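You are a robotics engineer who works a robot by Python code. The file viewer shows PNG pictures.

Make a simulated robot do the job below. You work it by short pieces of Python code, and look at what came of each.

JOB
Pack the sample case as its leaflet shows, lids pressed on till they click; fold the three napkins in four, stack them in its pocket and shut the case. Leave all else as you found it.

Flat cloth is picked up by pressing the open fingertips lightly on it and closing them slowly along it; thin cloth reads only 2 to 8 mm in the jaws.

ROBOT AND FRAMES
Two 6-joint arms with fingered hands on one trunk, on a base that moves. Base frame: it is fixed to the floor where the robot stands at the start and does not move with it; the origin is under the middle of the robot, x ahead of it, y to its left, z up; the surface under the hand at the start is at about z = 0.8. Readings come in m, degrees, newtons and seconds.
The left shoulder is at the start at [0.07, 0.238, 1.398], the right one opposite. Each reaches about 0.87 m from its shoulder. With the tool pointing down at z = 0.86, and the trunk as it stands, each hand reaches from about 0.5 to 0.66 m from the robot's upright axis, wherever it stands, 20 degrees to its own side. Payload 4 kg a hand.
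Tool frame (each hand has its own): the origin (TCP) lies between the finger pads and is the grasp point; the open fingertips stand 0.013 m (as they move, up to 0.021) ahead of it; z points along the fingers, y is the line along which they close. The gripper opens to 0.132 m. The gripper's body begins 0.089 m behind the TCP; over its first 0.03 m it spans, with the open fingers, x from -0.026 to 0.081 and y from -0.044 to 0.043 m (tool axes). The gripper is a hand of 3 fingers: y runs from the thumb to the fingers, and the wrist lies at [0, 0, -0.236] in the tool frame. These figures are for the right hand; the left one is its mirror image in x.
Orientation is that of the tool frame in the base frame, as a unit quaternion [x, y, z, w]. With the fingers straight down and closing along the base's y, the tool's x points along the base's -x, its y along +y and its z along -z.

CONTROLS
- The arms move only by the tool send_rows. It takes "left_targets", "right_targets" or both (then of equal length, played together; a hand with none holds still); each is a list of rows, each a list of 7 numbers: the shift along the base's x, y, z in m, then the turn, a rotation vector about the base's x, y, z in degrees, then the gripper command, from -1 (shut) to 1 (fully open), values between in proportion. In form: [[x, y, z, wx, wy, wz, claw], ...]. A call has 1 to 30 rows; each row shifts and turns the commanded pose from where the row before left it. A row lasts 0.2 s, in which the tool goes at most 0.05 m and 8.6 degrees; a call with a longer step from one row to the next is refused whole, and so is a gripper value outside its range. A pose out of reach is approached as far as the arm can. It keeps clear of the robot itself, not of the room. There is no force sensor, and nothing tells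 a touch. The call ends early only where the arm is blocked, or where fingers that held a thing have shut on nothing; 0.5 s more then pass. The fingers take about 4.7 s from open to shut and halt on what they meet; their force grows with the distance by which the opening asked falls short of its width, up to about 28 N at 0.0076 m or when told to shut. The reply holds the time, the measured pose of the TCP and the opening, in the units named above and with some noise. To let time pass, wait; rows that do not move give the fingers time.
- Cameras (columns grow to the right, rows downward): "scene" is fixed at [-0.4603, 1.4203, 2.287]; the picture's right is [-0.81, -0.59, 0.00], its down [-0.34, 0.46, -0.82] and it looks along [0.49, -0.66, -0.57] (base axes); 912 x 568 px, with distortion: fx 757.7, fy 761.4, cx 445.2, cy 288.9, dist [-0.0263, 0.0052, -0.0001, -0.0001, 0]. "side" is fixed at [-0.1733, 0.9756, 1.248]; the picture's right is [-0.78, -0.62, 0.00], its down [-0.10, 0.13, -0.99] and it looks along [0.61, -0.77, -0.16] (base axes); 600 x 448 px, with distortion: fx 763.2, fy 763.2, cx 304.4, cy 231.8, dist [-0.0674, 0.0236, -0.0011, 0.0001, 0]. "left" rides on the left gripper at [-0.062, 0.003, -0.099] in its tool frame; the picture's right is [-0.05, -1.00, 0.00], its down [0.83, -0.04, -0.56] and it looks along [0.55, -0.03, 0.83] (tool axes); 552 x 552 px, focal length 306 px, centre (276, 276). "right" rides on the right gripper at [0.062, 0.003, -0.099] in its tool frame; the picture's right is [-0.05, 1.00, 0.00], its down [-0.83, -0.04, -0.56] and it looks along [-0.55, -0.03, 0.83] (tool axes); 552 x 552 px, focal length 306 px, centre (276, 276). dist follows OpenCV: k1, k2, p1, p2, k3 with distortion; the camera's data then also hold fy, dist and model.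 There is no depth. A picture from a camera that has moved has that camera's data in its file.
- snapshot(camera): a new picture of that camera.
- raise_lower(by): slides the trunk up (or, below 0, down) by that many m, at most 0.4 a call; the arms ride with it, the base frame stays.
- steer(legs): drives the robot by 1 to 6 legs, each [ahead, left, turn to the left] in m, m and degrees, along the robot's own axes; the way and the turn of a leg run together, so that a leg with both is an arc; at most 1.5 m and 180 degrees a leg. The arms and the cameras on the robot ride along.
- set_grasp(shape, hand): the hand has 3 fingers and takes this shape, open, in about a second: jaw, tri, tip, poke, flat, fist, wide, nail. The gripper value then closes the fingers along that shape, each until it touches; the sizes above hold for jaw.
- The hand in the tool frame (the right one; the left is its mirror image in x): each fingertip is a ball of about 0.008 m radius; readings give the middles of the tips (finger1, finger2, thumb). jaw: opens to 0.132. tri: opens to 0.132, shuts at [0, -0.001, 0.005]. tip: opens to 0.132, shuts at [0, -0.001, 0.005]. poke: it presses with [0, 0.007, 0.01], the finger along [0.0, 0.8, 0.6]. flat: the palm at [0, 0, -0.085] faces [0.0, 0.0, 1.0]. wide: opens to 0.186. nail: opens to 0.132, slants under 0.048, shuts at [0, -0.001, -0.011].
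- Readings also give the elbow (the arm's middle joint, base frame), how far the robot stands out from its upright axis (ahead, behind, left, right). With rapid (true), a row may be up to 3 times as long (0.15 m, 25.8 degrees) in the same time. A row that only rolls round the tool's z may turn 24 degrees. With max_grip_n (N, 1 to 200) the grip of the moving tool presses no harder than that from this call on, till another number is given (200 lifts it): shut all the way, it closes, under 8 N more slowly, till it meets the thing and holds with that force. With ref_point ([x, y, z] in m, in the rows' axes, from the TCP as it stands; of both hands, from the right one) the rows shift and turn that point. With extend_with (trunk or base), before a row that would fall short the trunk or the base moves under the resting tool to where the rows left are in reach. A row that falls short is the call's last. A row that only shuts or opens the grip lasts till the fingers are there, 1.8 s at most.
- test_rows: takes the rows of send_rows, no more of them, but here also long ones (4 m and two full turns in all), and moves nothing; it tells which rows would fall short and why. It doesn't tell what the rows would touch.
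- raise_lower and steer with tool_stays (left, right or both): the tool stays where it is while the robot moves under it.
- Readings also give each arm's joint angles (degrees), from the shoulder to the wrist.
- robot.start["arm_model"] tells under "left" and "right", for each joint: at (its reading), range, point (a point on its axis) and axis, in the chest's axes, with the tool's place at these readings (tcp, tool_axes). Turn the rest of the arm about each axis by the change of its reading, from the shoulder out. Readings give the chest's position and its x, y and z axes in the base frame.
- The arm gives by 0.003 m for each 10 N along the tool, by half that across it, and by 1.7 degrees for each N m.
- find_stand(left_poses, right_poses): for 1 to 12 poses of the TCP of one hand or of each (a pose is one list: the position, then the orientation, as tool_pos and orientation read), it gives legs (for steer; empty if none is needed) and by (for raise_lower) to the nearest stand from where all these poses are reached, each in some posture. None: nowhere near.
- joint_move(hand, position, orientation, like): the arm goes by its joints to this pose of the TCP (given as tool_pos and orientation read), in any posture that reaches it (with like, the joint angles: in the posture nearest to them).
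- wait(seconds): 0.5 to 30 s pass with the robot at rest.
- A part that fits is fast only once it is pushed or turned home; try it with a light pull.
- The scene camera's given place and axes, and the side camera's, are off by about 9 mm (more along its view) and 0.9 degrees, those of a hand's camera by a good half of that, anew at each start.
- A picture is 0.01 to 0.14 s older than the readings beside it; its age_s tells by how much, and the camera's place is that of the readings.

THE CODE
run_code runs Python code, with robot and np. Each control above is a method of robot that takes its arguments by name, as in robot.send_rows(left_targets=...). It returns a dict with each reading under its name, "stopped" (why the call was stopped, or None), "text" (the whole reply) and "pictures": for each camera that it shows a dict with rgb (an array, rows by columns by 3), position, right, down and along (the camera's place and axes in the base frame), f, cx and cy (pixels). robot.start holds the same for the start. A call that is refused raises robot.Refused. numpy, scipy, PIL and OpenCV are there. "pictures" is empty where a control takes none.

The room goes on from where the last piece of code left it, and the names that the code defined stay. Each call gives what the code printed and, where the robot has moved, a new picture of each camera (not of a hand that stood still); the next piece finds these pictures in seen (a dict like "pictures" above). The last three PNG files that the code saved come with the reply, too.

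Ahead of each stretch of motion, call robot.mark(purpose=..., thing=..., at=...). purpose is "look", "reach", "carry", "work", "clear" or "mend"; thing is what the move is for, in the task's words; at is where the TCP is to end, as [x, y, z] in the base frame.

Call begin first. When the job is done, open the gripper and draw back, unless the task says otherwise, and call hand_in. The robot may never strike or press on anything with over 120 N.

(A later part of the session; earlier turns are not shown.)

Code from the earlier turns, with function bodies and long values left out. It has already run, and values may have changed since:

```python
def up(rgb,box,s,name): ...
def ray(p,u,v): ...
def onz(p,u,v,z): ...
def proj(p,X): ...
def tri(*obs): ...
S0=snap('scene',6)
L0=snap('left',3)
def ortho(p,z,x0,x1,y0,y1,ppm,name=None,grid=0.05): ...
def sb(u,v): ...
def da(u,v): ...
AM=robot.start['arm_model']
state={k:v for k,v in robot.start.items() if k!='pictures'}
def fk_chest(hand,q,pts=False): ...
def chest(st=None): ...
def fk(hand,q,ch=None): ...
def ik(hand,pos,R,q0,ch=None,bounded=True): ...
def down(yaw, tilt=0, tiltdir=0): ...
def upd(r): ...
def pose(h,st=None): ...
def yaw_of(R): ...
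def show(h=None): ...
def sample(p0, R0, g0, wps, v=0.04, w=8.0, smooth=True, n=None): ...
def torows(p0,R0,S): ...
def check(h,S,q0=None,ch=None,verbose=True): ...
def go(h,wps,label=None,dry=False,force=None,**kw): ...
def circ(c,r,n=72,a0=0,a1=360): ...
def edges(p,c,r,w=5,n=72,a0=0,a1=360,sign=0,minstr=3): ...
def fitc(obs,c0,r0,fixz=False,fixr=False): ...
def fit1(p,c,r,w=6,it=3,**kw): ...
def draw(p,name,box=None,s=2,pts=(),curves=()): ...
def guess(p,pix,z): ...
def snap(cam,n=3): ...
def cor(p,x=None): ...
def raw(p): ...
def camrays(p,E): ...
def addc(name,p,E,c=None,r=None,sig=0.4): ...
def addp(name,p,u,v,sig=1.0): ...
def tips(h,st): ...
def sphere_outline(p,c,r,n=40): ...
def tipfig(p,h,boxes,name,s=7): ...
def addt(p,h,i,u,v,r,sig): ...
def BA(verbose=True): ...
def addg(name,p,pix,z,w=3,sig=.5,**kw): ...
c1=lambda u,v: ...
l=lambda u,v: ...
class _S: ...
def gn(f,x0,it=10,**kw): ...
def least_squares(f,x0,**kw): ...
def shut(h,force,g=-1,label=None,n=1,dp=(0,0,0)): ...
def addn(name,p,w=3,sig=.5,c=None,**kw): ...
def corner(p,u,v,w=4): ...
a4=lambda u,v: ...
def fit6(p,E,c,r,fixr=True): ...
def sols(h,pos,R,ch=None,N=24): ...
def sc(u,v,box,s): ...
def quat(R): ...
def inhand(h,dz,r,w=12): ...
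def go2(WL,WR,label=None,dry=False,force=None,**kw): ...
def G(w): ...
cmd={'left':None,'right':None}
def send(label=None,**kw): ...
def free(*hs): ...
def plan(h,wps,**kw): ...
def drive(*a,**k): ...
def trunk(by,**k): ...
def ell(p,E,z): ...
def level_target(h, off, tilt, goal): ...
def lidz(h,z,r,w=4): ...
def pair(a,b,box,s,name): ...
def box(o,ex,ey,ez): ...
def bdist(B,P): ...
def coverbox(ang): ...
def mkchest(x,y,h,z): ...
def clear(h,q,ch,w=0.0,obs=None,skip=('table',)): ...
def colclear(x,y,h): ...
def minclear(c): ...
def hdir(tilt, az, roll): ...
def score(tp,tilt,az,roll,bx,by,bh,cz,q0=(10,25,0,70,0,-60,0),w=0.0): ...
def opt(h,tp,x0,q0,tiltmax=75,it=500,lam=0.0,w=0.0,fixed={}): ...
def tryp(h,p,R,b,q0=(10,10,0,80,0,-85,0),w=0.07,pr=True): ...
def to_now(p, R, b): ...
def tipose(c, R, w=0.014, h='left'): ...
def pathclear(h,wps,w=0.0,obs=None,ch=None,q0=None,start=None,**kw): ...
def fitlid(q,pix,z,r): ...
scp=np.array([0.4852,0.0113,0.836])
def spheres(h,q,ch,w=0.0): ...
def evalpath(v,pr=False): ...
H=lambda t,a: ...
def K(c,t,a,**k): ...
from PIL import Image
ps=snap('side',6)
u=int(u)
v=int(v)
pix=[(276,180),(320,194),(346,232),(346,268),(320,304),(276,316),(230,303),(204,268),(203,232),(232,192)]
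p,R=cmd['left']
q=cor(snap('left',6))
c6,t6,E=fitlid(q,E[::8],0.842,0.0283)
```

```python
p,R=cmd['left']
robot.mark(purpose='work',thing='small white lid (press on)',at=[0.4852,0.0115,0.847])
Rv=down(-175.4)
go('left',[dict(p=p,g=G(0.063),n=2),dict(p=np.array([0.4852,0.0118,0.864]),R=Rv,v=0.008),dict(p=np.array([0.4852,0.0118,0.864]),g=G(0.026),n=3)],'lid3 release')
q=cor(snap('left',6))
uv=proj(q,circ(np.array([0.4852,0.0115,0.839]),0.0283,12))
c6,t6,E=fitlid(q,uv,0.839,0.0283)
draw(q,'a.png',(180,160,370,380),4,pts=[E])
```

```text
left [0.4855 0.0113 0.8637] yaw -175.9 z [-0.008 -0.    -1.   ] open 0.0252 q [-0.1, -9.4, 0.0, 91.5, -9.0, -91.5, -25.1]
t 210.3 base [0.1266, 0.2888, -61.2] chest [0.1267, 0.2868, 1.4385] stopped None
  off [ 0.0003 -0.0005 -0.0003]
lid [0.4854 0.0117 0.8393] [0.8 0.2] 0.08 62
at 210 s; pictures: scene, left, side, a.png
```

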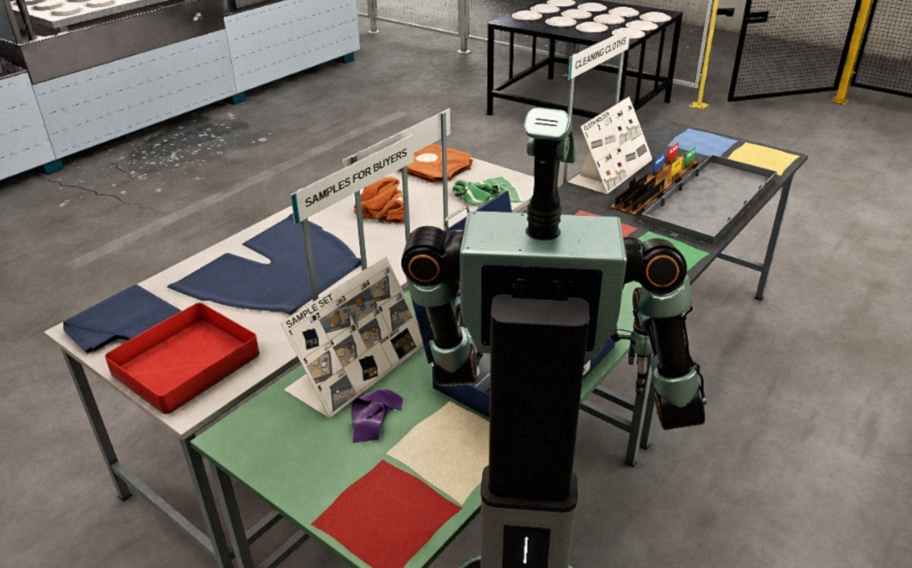

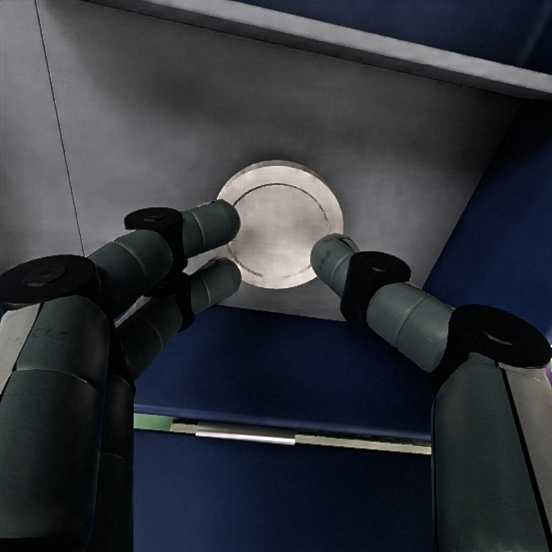

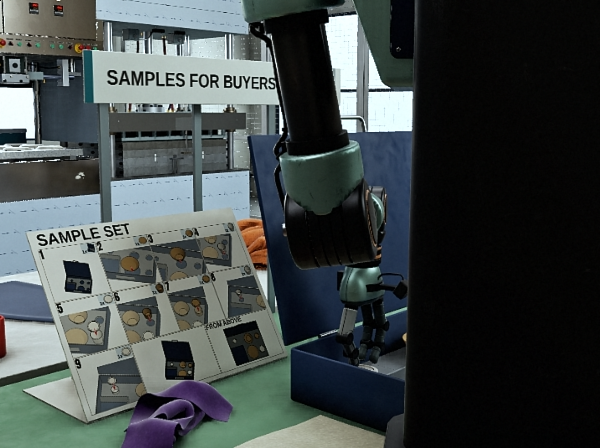

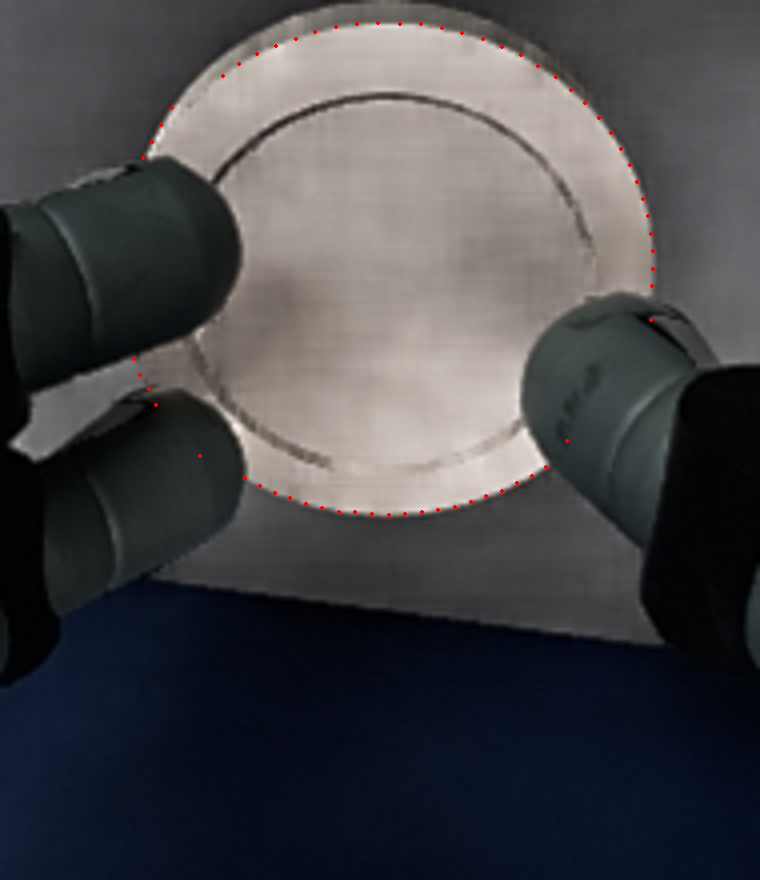

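```python
p,R=cmd['left']
go('left',[dict(p=np.array([0.4852,0.0120,0.856]),v=0.006),dict(p=np.array([0.4852,0.0120,0.8475]),v=0.003)],'lid3 press')
q=cor(snap('left',6))
uv=proj(q,circ(np.array([0.4852,0.0115,0.838]),0.0283,12))
c6,t6,E=fitlid(q,uv,0.838,0.0283)
draw(q,'a.png',(180,160,370,380),4,pts=[E])
```

```text
left [0.4851 0.0104 0.855 ] yaw -175.8 z [-0.002 -0.006 -1.   ] open 0.0272 q [0.4, -9.1, 0.0, 89.2, -8.9, -89.5, -24.6]
t 212.0 base [0.1265, 0.2888, -61.1] chest [0.1242, 0.2889, 1.4387] stopped None
  off [-0.0001 -0.0016  0.0075]
lid [0.485  0.0113 0.8395] [ 2.1 -1.1] 0.13 67
at 212 s; pictures: scene, left, side, a.png
```

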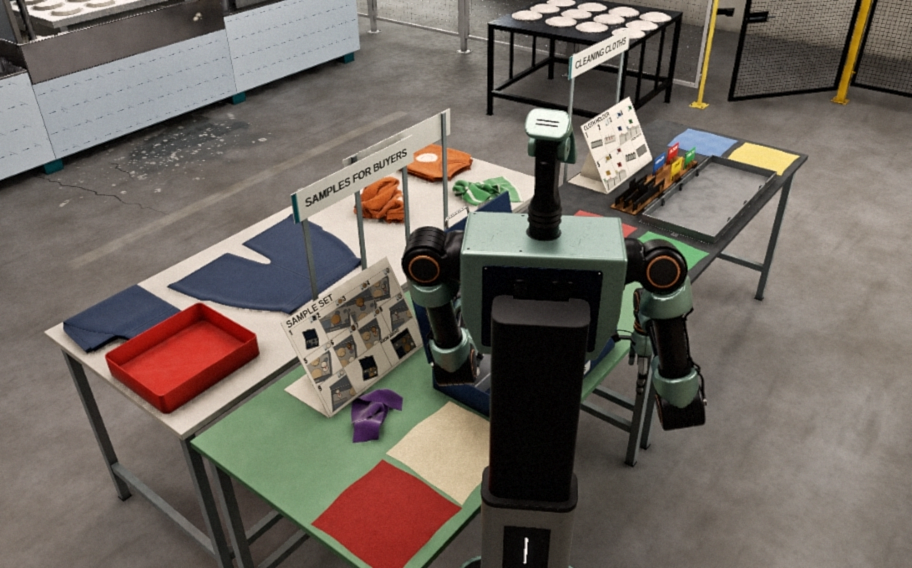

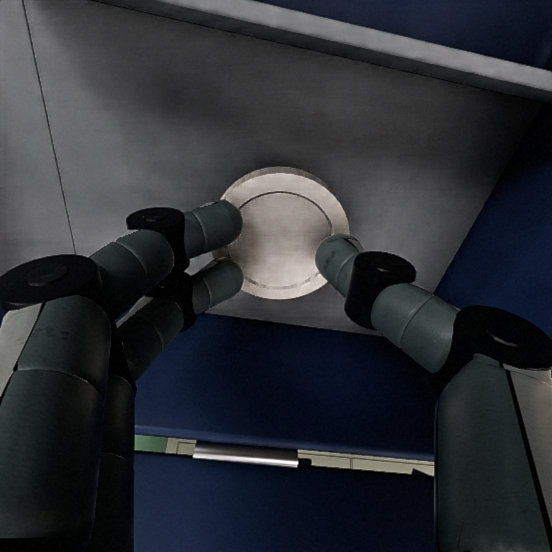

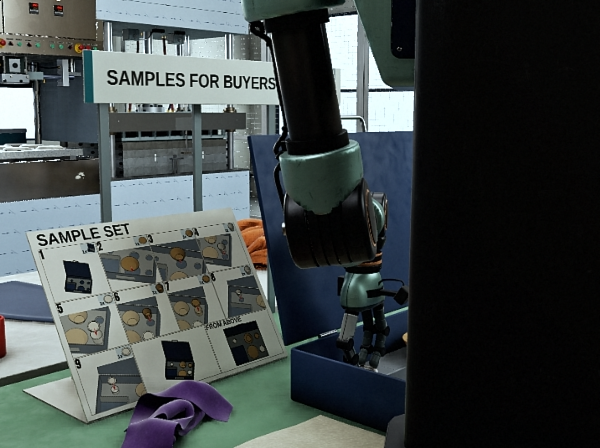

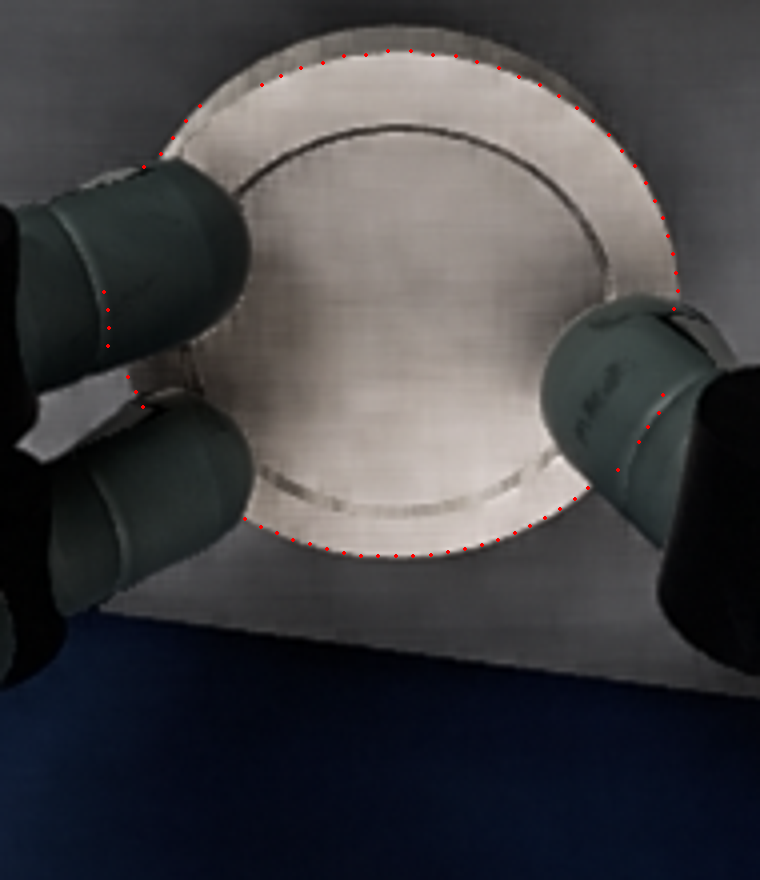

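```python
def refit(q,E,c,r,thr=0.35):
    for it in range(4):
        c6,t6,e=fit6(q,E,c,r)
        n=np.r_[np.radians(t6),1];n/=np.linalg.norm(n);o=q['position'];D=np.array([ray(q,*x) for x in E]);X=o+D*(((c6-o)@n)/(D@n))[:,None]
        res=(np.linalg.norm(X-c6,axis=1)-r)*1000
        E=E[np.abs(res)<max(thr,np.percentile(np.abs(res),85))]; c=c6
    print('refit',c6.round(4),t6.round(1),round(e,3),len(E)); return c6,t6,E
m=~((E[:,0]<225))&~((E[:,0]>325)&(E[:,1]>235))
c6,t6,E2=refit(q,E[m],c6,0.0283)
draw(q,'a.png',(180,160,370,380),4,pts=[E2])
print(state['left_fingertips'], state['chest axes'])
```

```text
refit [0.486  0.012  0.8373] [-0.2  0.3] 0.044 48
[[-0.0121, 0.02, 0.005], [0.0126, 0.02, 0.0047], [0.0007, -0.0233, 0.004]] [[0.4841, -0.875, 0.0009], [0.875, 0.4841, 0.0013], [-0.0016, 0.0002, 1.0]]
at 212 s; pictures: a.png
```

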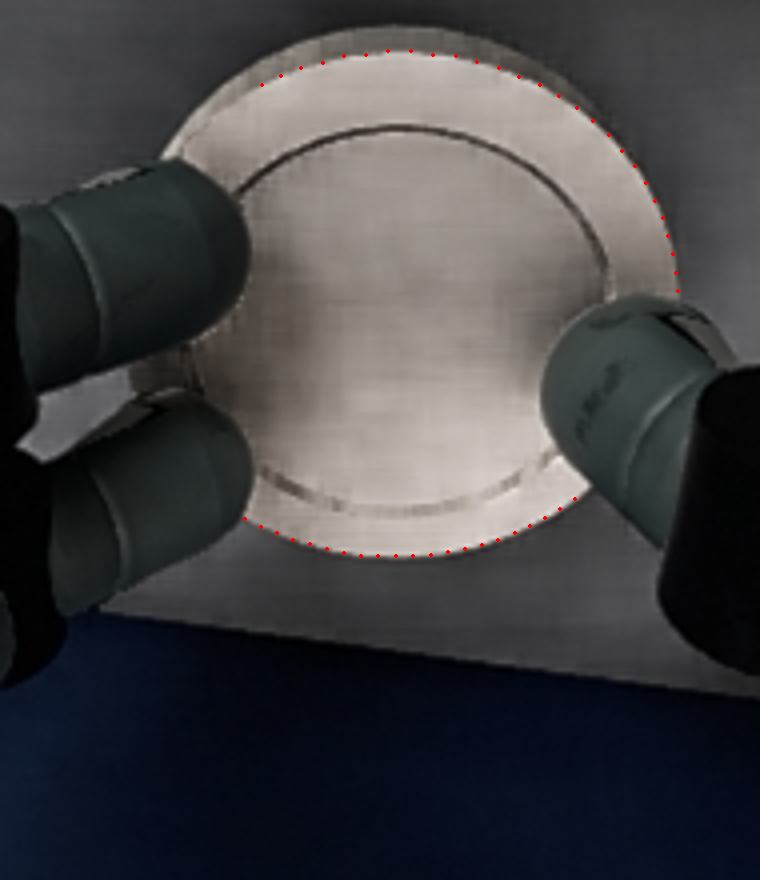

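```python
go('left',[dict(p=np.array([0.4852,0.0120,0.859]),v=0.006),dict(p=np.array([0.4852,0.0120,0.859]),g=G(0.066),n=3)],'lid3 unload')
q=cor(snap('left',6))
uv=proj(q,circ(np.array([0.4852,0.0115,0.838]),0.0283,12))
c6,t6,E=fitlid(q,uv,0.838,0.0283)
c6,t6,E2=refit(q,E,c6,0.0283)
draw(q,'a.png',(180,140,370,340),4,pts=[E2])
```

```text
left [0.4853 0.0118 0.8587] yaw -175.8 z [-0.004 -0.002 -1.   ] open 0.0656 q [-0.2, -9.3, 0.0, 90.7, -9.0, -90.4, -24.9]
t 214.1 base [0.1266, 0.2888, -61.2] chest [0.1267, 0.2868, 1.4385] stopped None
  off [ 0.0001 -0.0002 -0.0003]
lid [0.4859 0.0118 0.8374] [-0.1 -0. ] 0.03 89
refit [0.4859 0.0118 0.8374] [-0.1  0.1] 0.032 87
at 214 s; pictures: scene, left, side, a.png
```

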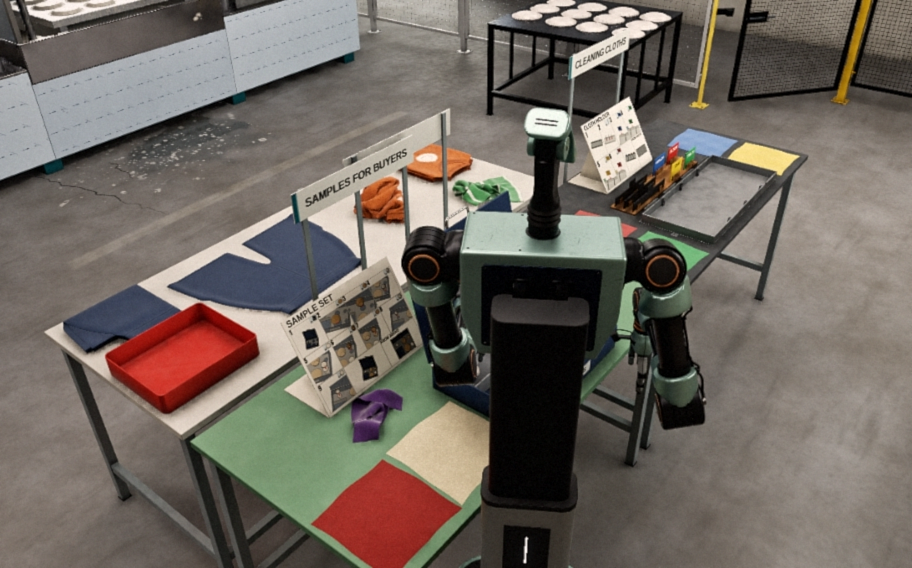

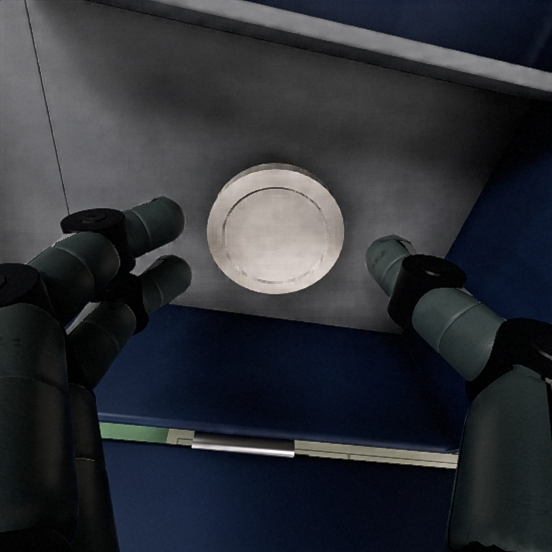

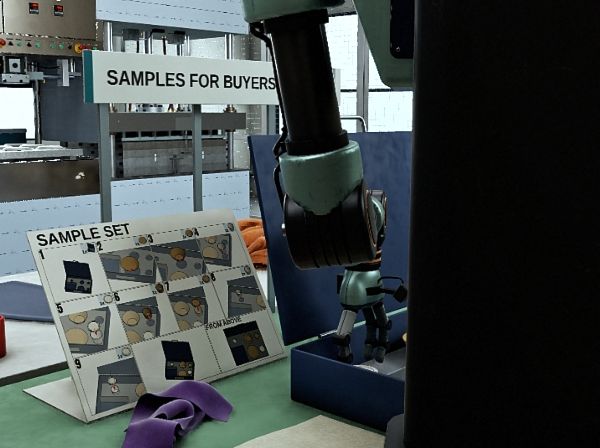

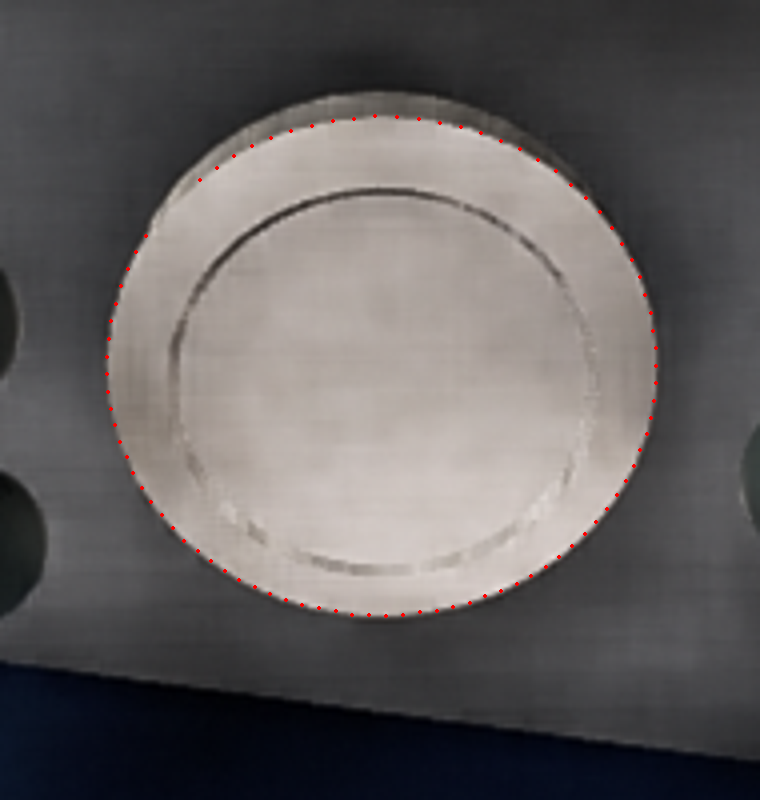

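```python
robot.mark(purpose='work',thing='small white lid (light pull)',at=[0.4856,0.0118,0.850])
P0=np.array([0.4855,0.0120,0.8395])
go('left',[dict(p=P0,v=0.008),dict(p=P0,g=G(0.0505),n=3),dict(p=P0+[0,0,0.011],v=0.004)],'lid3 pull')
q=cor(snap('left',6))
uv=proj(q,circ(np.array([0.4856,0.0118,0.848]),0.0283,12))
c6,t6,E=fitlid(q,uv,0.848,0.0283)
c6,t6,E2=refit(q,E,c6,0.0283)
q2=dict(q); q2['rgb']=(255*(q['rgb']/255.)**0.6).astype(np.uint8)
draw(q2,'a.png',(170,140,380,350),4,pts=[E2],curves=[circ(np.array([0.4852,0.0113,0.836]),0.0254)])
```

```text
left [0.4857 0.0112 0.8502] yaw -175.8 z [-0.004 -0.004 -1.   ] open 0.052 q [0.1, -9.0, 0.0, 88.9, -8.7, -88.9, -24.6]
t 217.1 base [0.1266, 0.2888, -61.2] chest [0.1267, 0.2868, 1.4385] stopped None
  off [ 0.0002 -0.0008 -0.0003]
lid [0.4868 0.0112 0.8459] [-3.  -2.1] 0.13 71
refit [0.486  0.0107 0.8481] [-0.6 -0.8] 0.032 58
at 217 s; pictures: scene, left, side, a.png
```

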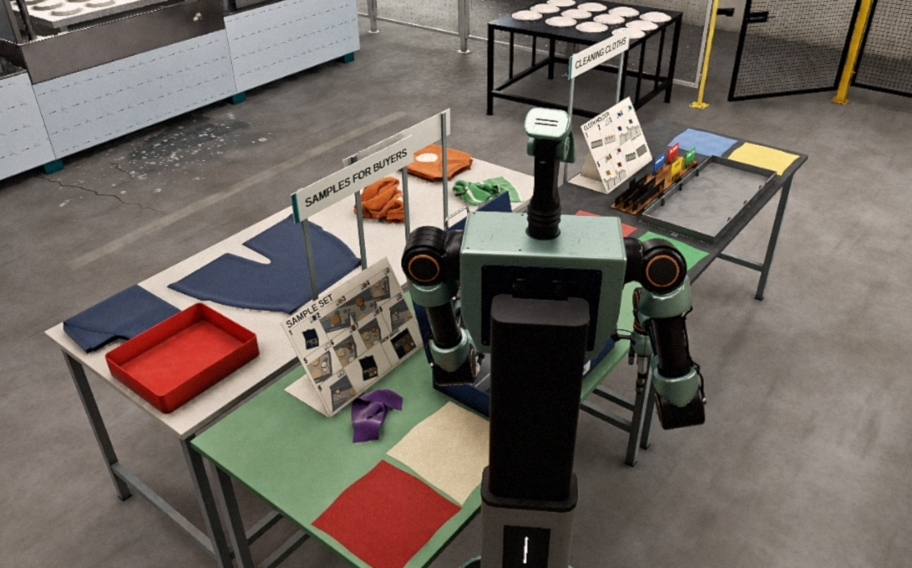

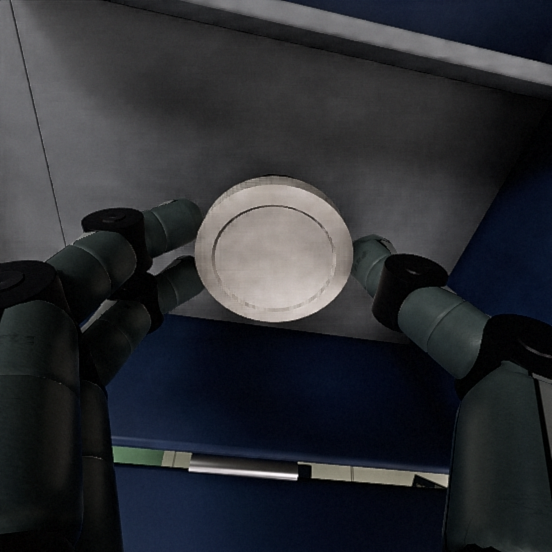

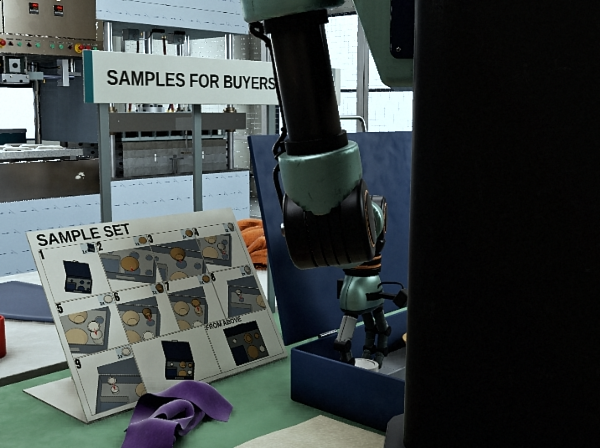

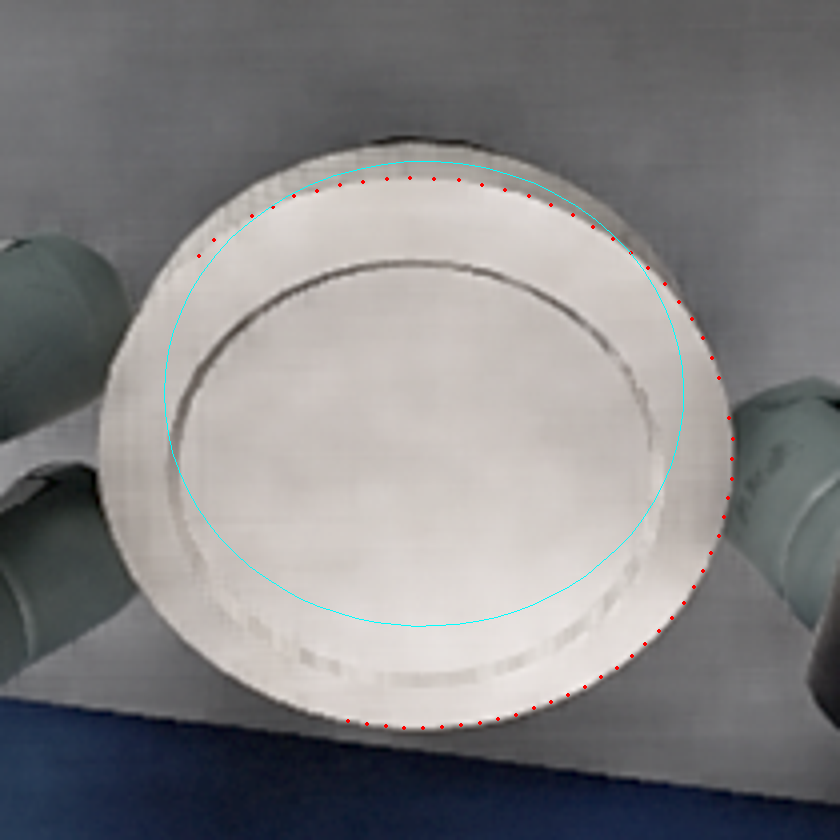

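```python
qq=q
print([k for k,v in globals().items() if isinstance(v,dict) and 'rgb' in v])
for k in ['L30','L31','L32','L33','L34','L35','L36','L37']:
    P_=cor(globals()[k]); print(k,np.round(P_['position'],3),proj(P_,np.array([0.485,0.011,0.82]))[0].round())
q2=dict(q); q2['rgb']=(255*(q['rgb']/255.)**0.5).astype(np.uint8)
draw(q2,'a.png',(230,155,320,205),11,curves=[circ(np.array([0.485,0.011,0.816]),0.021)])
```

```text
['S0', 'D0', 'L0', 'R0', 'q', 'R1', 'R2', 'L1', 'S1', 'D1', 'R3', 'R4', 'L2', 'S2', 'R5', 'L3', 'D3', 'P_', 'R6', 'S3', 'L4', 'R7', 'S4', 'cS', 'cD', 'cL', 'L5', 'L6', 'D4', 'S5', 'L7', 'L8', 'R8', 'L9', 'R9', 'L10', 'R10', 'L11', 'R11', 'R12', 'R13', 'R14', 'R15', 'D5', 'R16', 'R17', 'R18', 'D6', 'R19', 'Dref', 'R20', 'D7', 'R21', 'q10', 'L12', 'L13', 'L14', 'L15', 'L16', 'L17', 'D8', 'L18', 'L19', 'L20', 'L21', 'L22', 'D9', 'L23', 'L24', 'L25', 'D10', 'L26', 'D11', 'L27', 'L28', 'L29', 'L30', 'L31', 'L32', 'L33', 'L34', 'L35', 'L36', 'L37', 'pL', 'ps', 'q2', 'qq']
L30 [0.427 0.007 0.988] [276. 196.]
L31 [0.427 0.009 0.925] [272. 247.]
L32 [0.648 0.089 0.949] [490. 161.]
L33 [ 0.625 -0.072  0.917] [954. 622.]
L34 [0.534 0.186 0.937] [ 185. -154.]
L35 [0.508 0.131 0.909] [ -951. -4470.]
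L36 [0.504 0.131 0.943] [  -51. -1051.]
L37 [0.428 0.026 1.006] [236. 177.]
at 217 s; pictures: a.png
```

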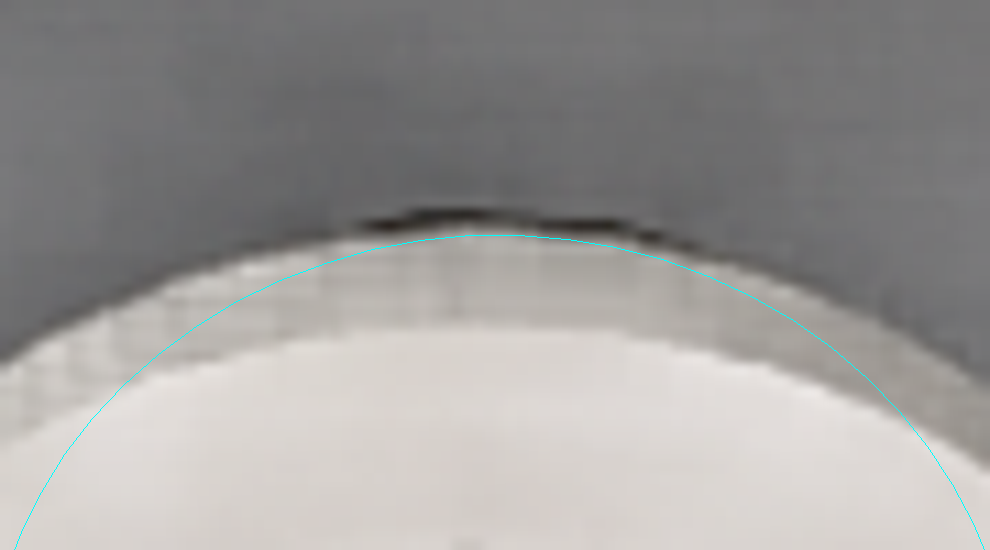

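```python
ims=[]
for k in ['L30','L31','L37']:
    P_=dict(cor(globals()[k])); P_['rgb']=(255*(P_['rgb']/255.)**0.6).astype(np.uint8)
    u,v=proj(P_,np.array([0.485,0.011,0.825]))[0].astype(int)
    s=90 if k=='L31' else 60
    draw(P_,'t.png',(u-s,v-s,u+s,v+s),600/(2*s),curves=[circ(np.array([0.485,0.011,0.816]),0.022)])
    ims.append(np.array(Image.open('t.png').convert('RGB'))[:600,:600])
Image.fromarray(np.hstack(ims)).save('a.png')
```

```text
at 217 s; pictures: t.png, a.png
```

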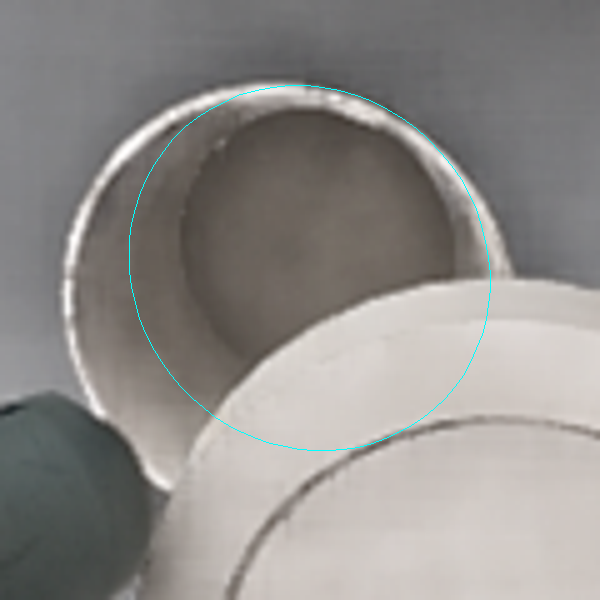

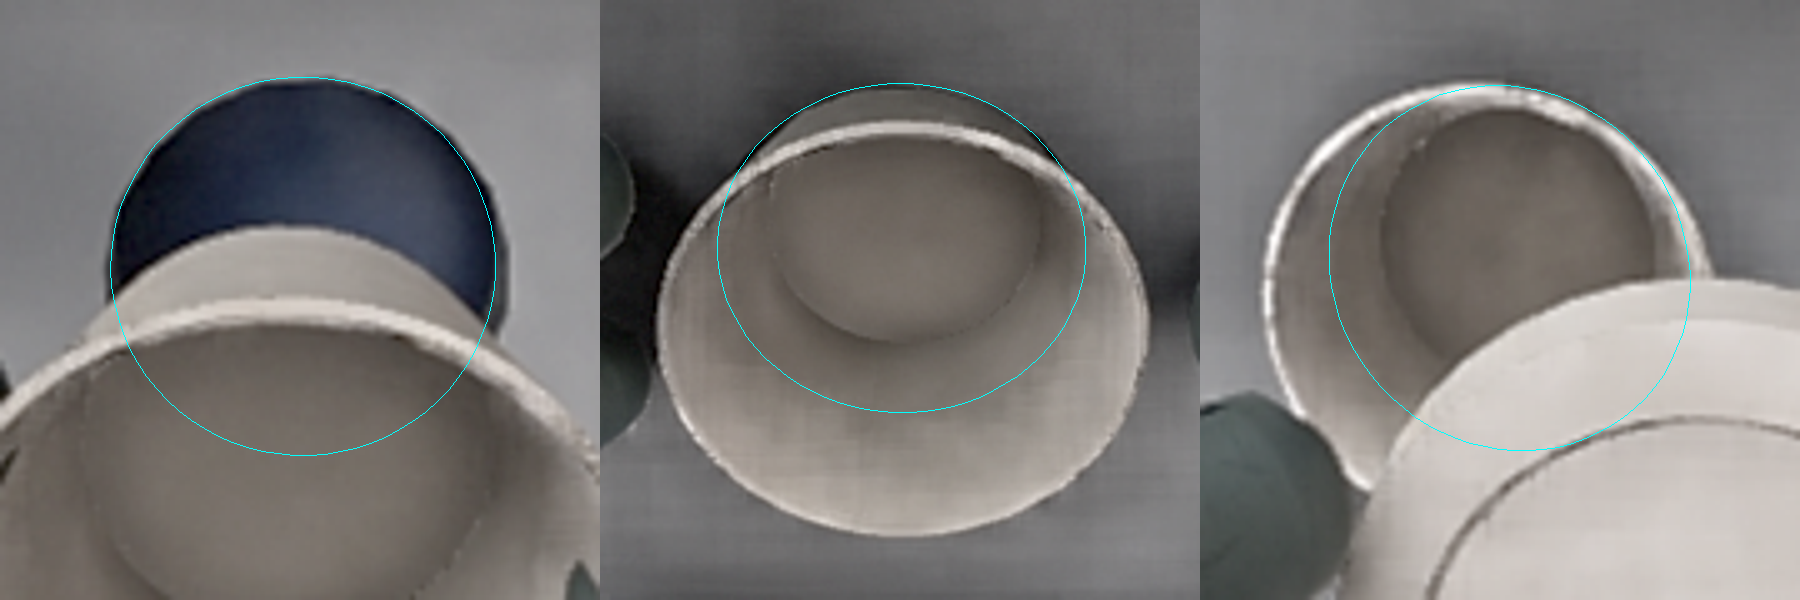

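```python
go('left',[dict(p=P0+[0,0,0.018],v=0.004)],'lid3 pull more')
q=cor(snap('left',6))
q2=dict(q); q2['rgb']=(255*(q['rgb']/255.)**0.5).astype(np.uint8)
draw(q2,'a.png',(210,140,340,220),8,curves=[circ(np.array([0.4852,0.0113,0.836]),0.0254)])
uv=proj(q,circ(np.array([0.486,0.0108,0.855]),0.0283,12))
c6,t6,E=fitlid(q,uv,0.855,0.0283)
c6,t6,E2=refit(q,E,c6,0.0283)
```

```text
left [0.4855 0.0118 0.8566] yaw -175.8 z [-0.006 -0.002 -1.   ] open 0.0513 q [-0.1, -9.2, 0.0, 90.3, -8.9, -90.1, -24.8]
t 218.2 base [0.1266, 0.2888, -61.2] chest [0.1267, 0.2868, 1.4385] stopped None
  off [ 0.     -0.0002 -0.0009]
lid [0.4857 0.0115 0.8549] [-0.1 -0.2] 0.04 87
refit [0.4857 0.0115 0.8549] [-0.1 -0.1] 0.031 86
at 218 s; pictures: scene, left, side, a.png
```

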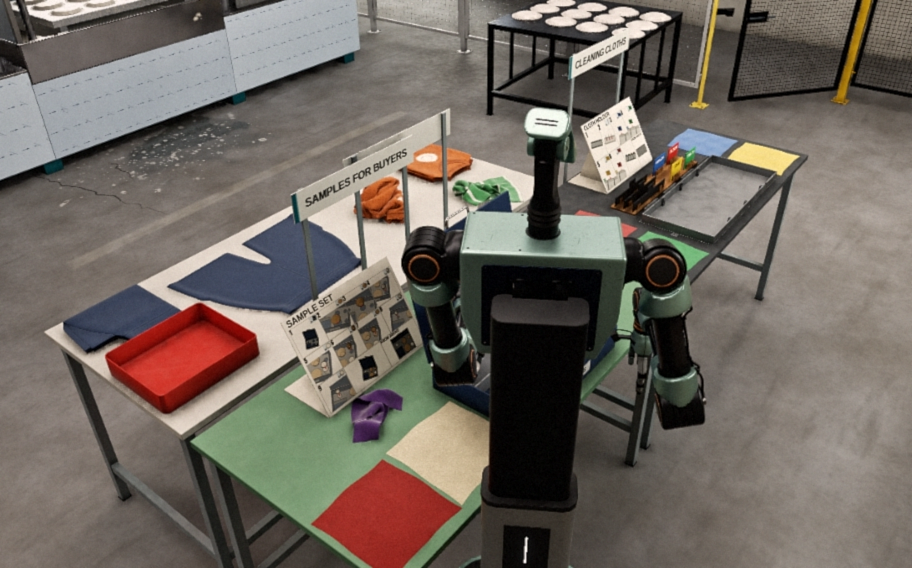

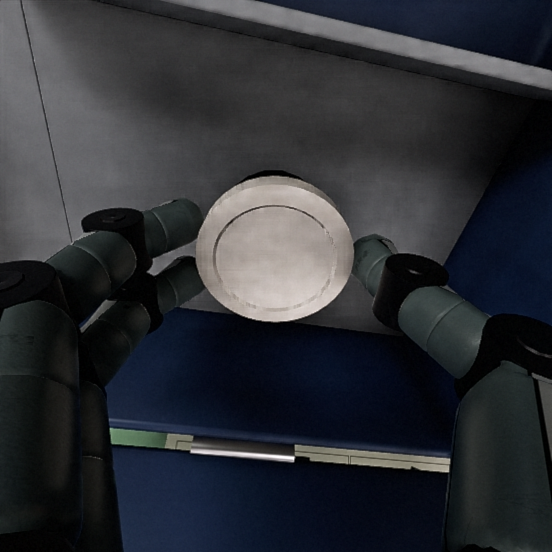

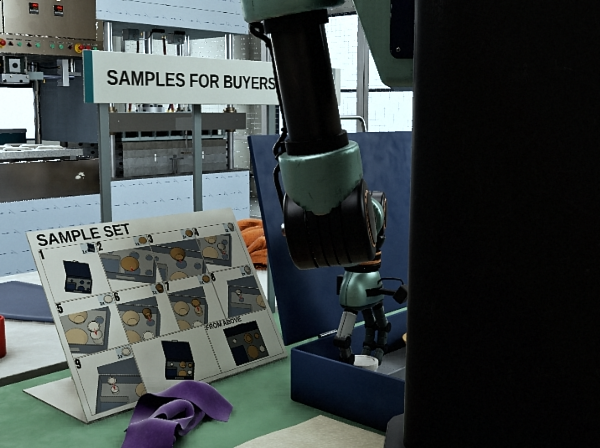

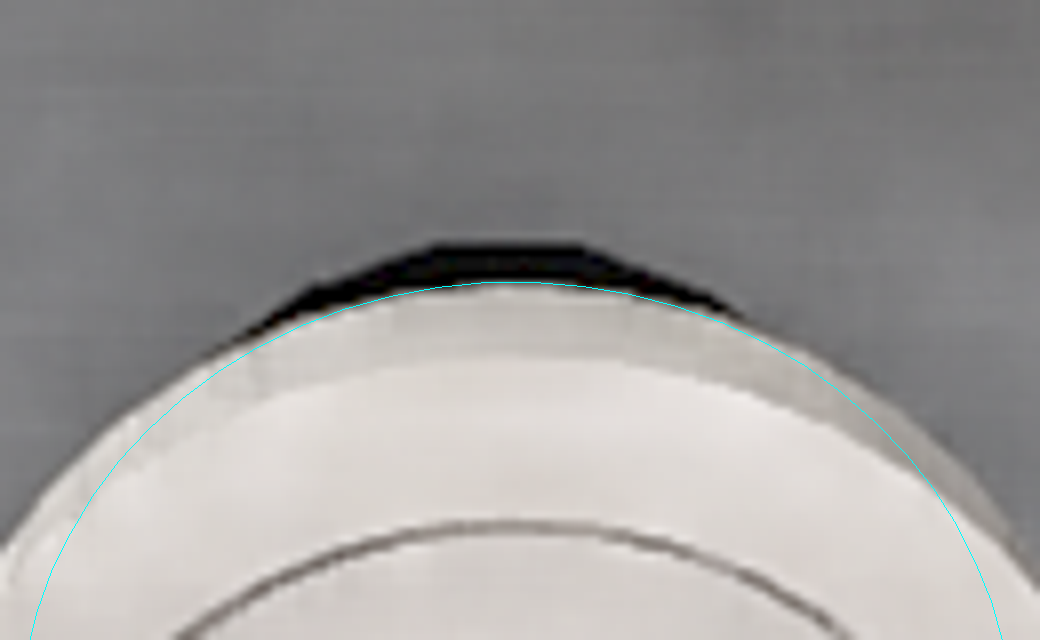

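```python
robot.mark(purpose='carry',thing='small cup with lid',at=[0.4852,0.0117,0.839])
P1=np.array([0.4851,0.0116,0.8390])
go('left',[dict(p=P1,v=0.005),dict(p=P1,g=G(0.066),n=3)],'cup3 back')
robot.mark(purpose='clear',thing='small cup with lid',at=[0.48,0.03,0.90])
go('left',[dict(p=P1+[0,0.001,0.022],v=0.012),dict(p=P1+[0.003,0.02,0.06],v=0.02)],'cup3 clear')
q=cor(snap('left',6))
uv=proj(q,circ(np.array([0.4853,0.0114,0.8375]),0.0283,12))
c6,t6,E=fitlid(q,uv,0.8375,0.0283)
c6,t6,E2=refit(q,E,c6,0.0283)
L38=q['raw']
```

```text
left [0.4853 0.0115 0.8384] yaw -175.8 z [-0.004 -0.002 -1.   ] open 0.0649 q [0.3, -8.7, 0.0, 86.6, -8.4, -86.8, -24.3]
t 220.6 base [0.1266, 0.2888, -61.2] chest [0.1267, 0.2868, 1.4385] stopped None
  off [ 0.0002 -0.0001 -0.0006]
left [0.4882 0.0312 0.8985] yaw -175.8 z [-0.004 -0.004 -1.   ] open 0.0649 q [-3.2, -8.8, 0.0, 101.3, -8.5, -97.8, -26.5]
t 222.0 base [0.1266, 0.2888, -61.2] chest [0.1266, 0.2871, 1.4385] stopped None
  off [ 0.0001 -0.0004 -0.0005]
lid [0.4853 0.0108 0.8377] [ 0.  -0.1] 0.01 90
refit [0.4853 0.0108 0.8377] [ 0.1 -0. ] 0.01 89
at 222 s; pictures: scene, left, side
```

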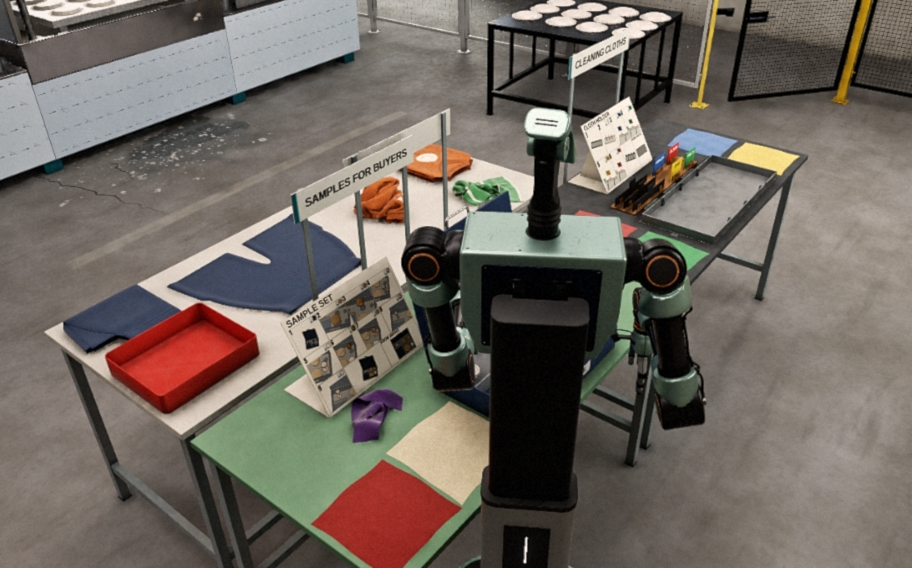

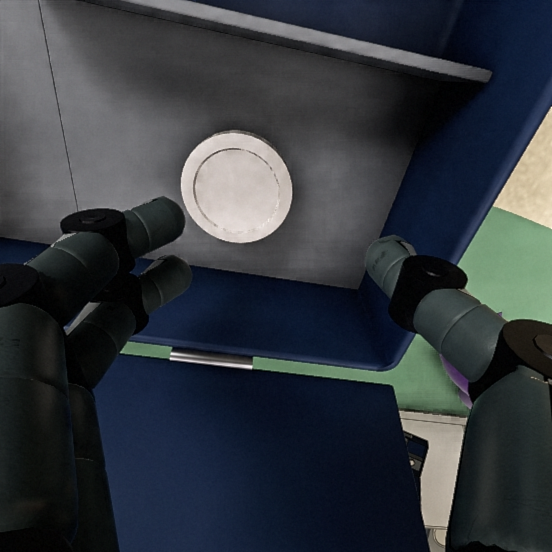

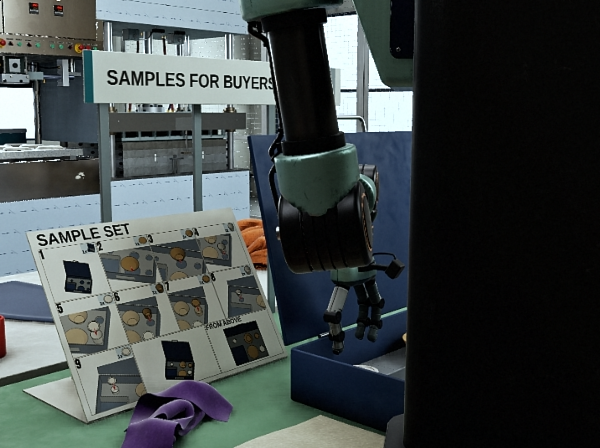

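```python
ims=[]
for k in ['L4','L11','L12','L19','L28','L29','L35','L0','L1']:
    P_=dict(cor(globals()[k])); P_['rgb']=(255*(P_['rgb']/255.)**0.75).astype(np.uint8)
    u,v=proj(P_,np.array([0.62,0.30,0.81]))[0].astype(int)
    d=np.linalg.norm(P_['position']-[0.62,0.30,0.81])
    s=int(0.15/d*306)
    print(k,P_['position'].round(3),u,v,s)
    draw(P_,'t.png',(u-s,v-s,u+s,v+s),600/(2*s))
    ims.append(np.array(Image.open('t.png').convert('RGB').resize((600,600))))
Image.fromarray(np.vstack([np.hstack(ims[i:i+3]) for i in (0,3,6)])).save('a.png')
import os; os.remove('t.png')
```

```text
L4 [0.545 0.523 1.083] 273 313 127
L11 [0.353 0.206 1.072] 336 342 118
L12 [0.698 0.365 1.046] 425 -67 178
L19 [0.652 0.115 0.91 ] 242 451 215
L28 [0.47  0.116 1.033] 185 334 141
L29 [0.523 0.107 0.921] 224 443 188
L35 [0.508 0.131 0.909] 251 453 203
L0 [0.466 0.365 1.283] 344 -107 91
L1 [0.466 0.364 1.214] 359 -148 104
at 222 s; pictures: a.png
```

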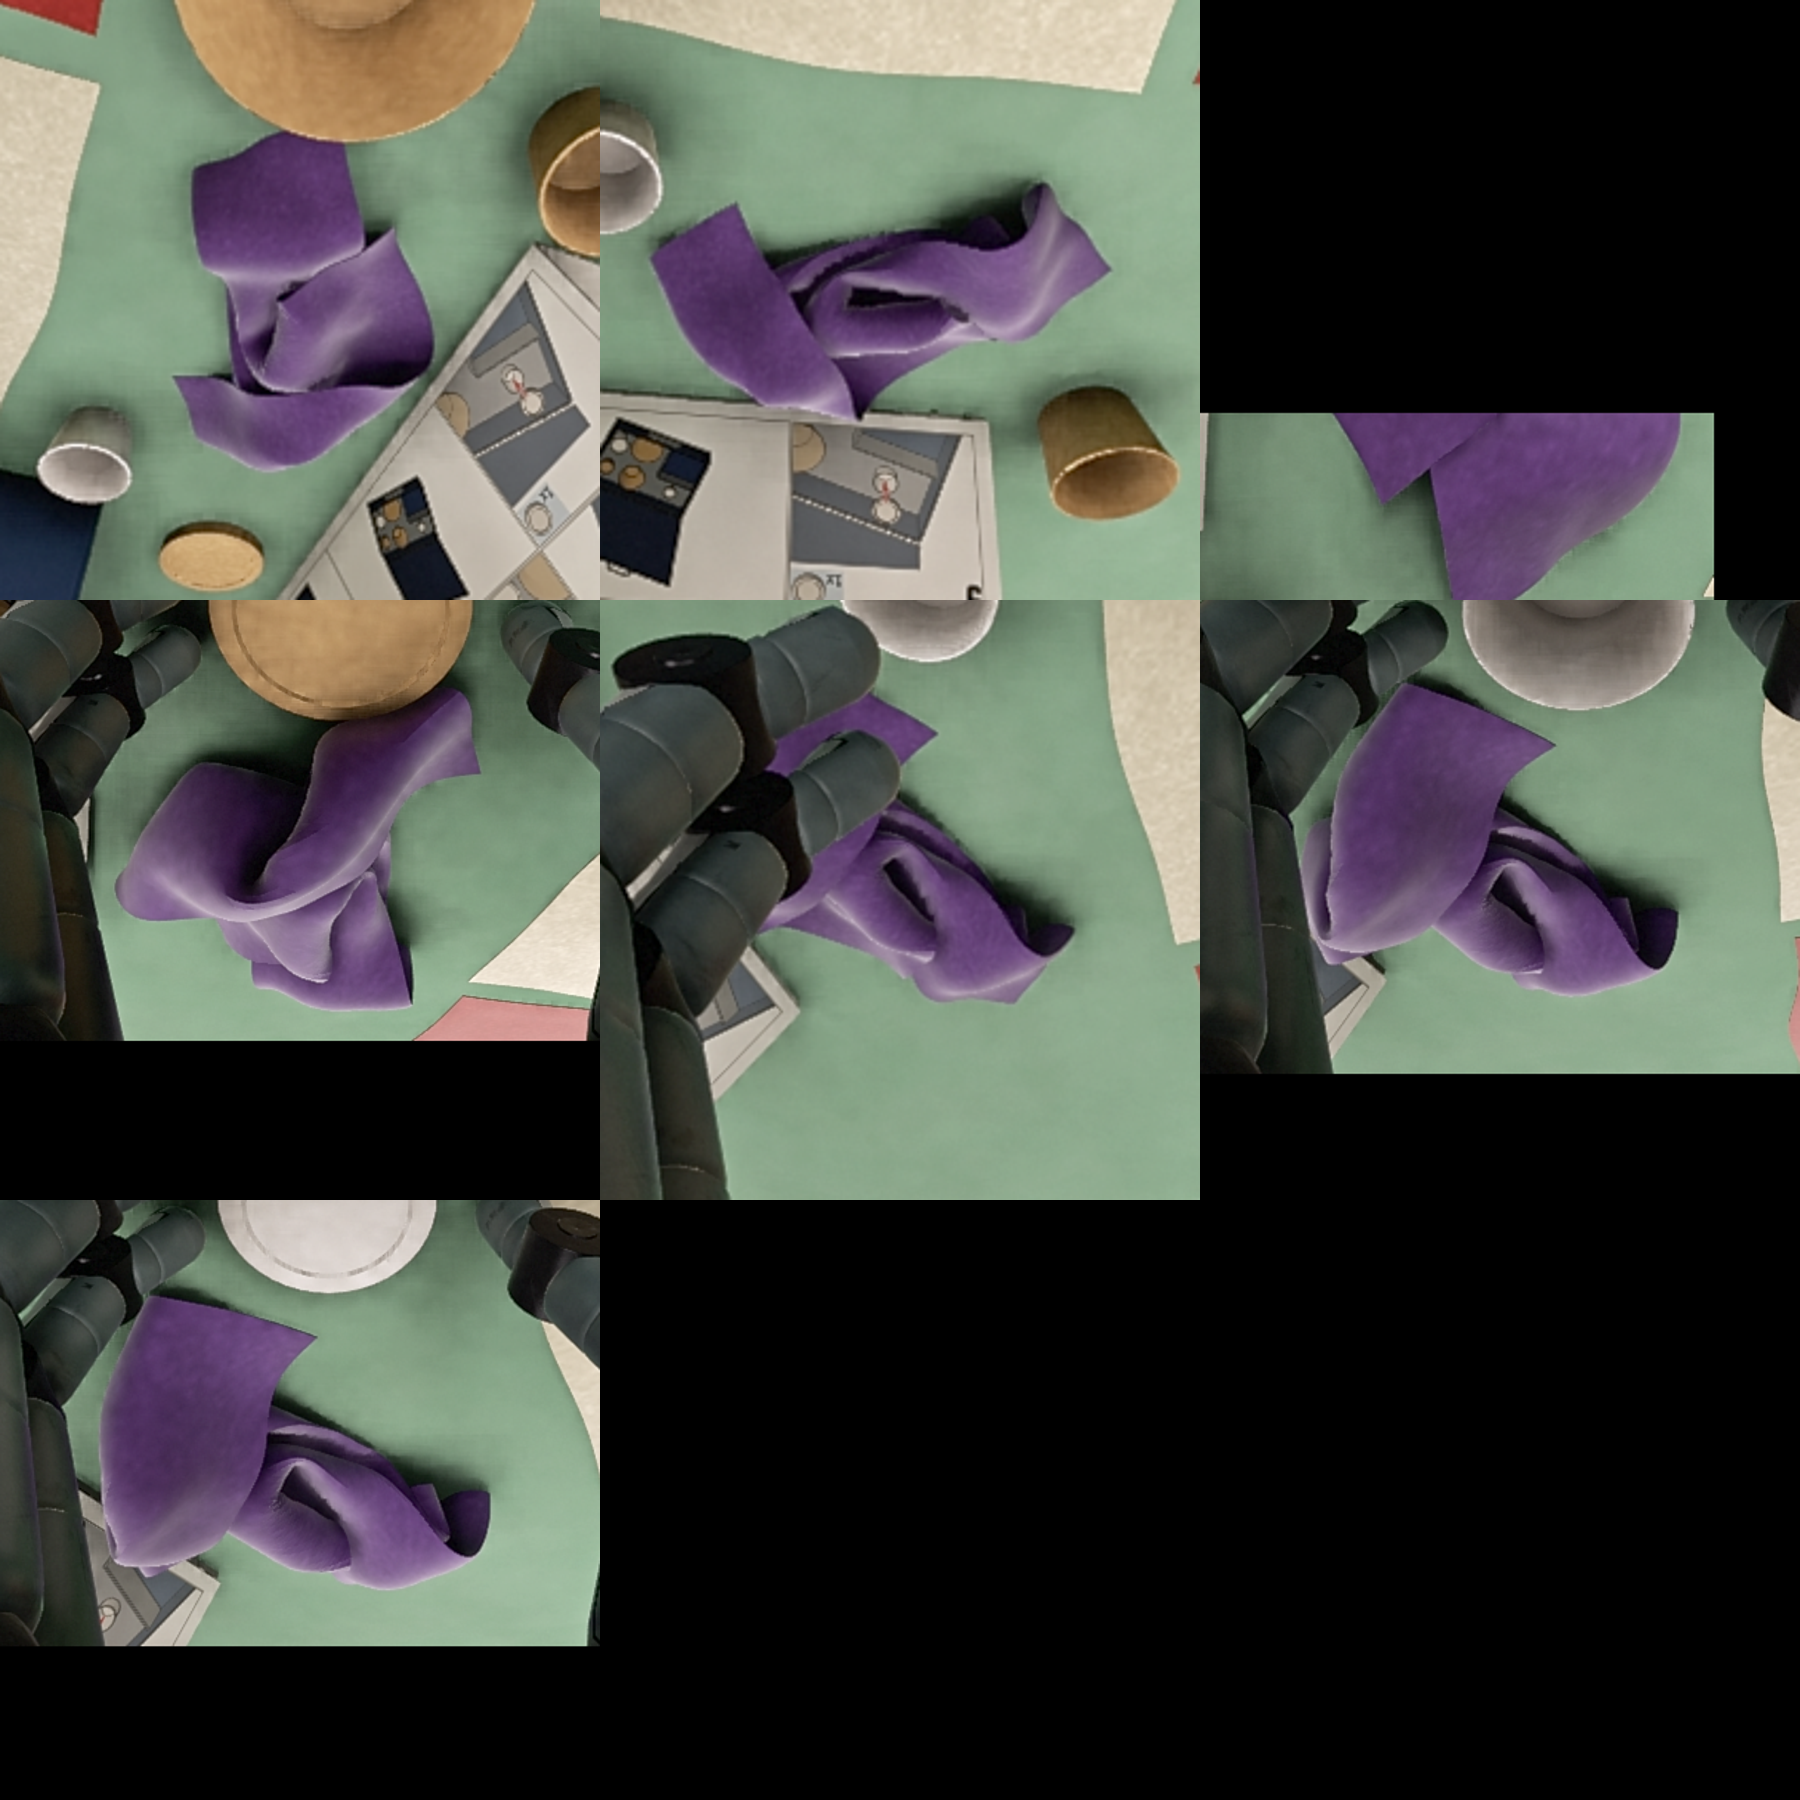

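```python
print(np.array(AM['left']['range']))
ortho(cor(L0),0.802,0.15,0.75,0.05,0.75,1400,'a.png')
Sx=cor(snap('scene',6))
ortho(cor(S0),0.802,0.15,0.75,0.05,0.75,1400,'b.png')
```

```text
[[ -66.  170.]
 [ -23.  147.]
 [   0.    0.]
 [   2.  144.]
 [-164.  164.]
 [-115.  115.]
 [-172.  172.]]
at 222 s; pictures: a.png, b.png
```

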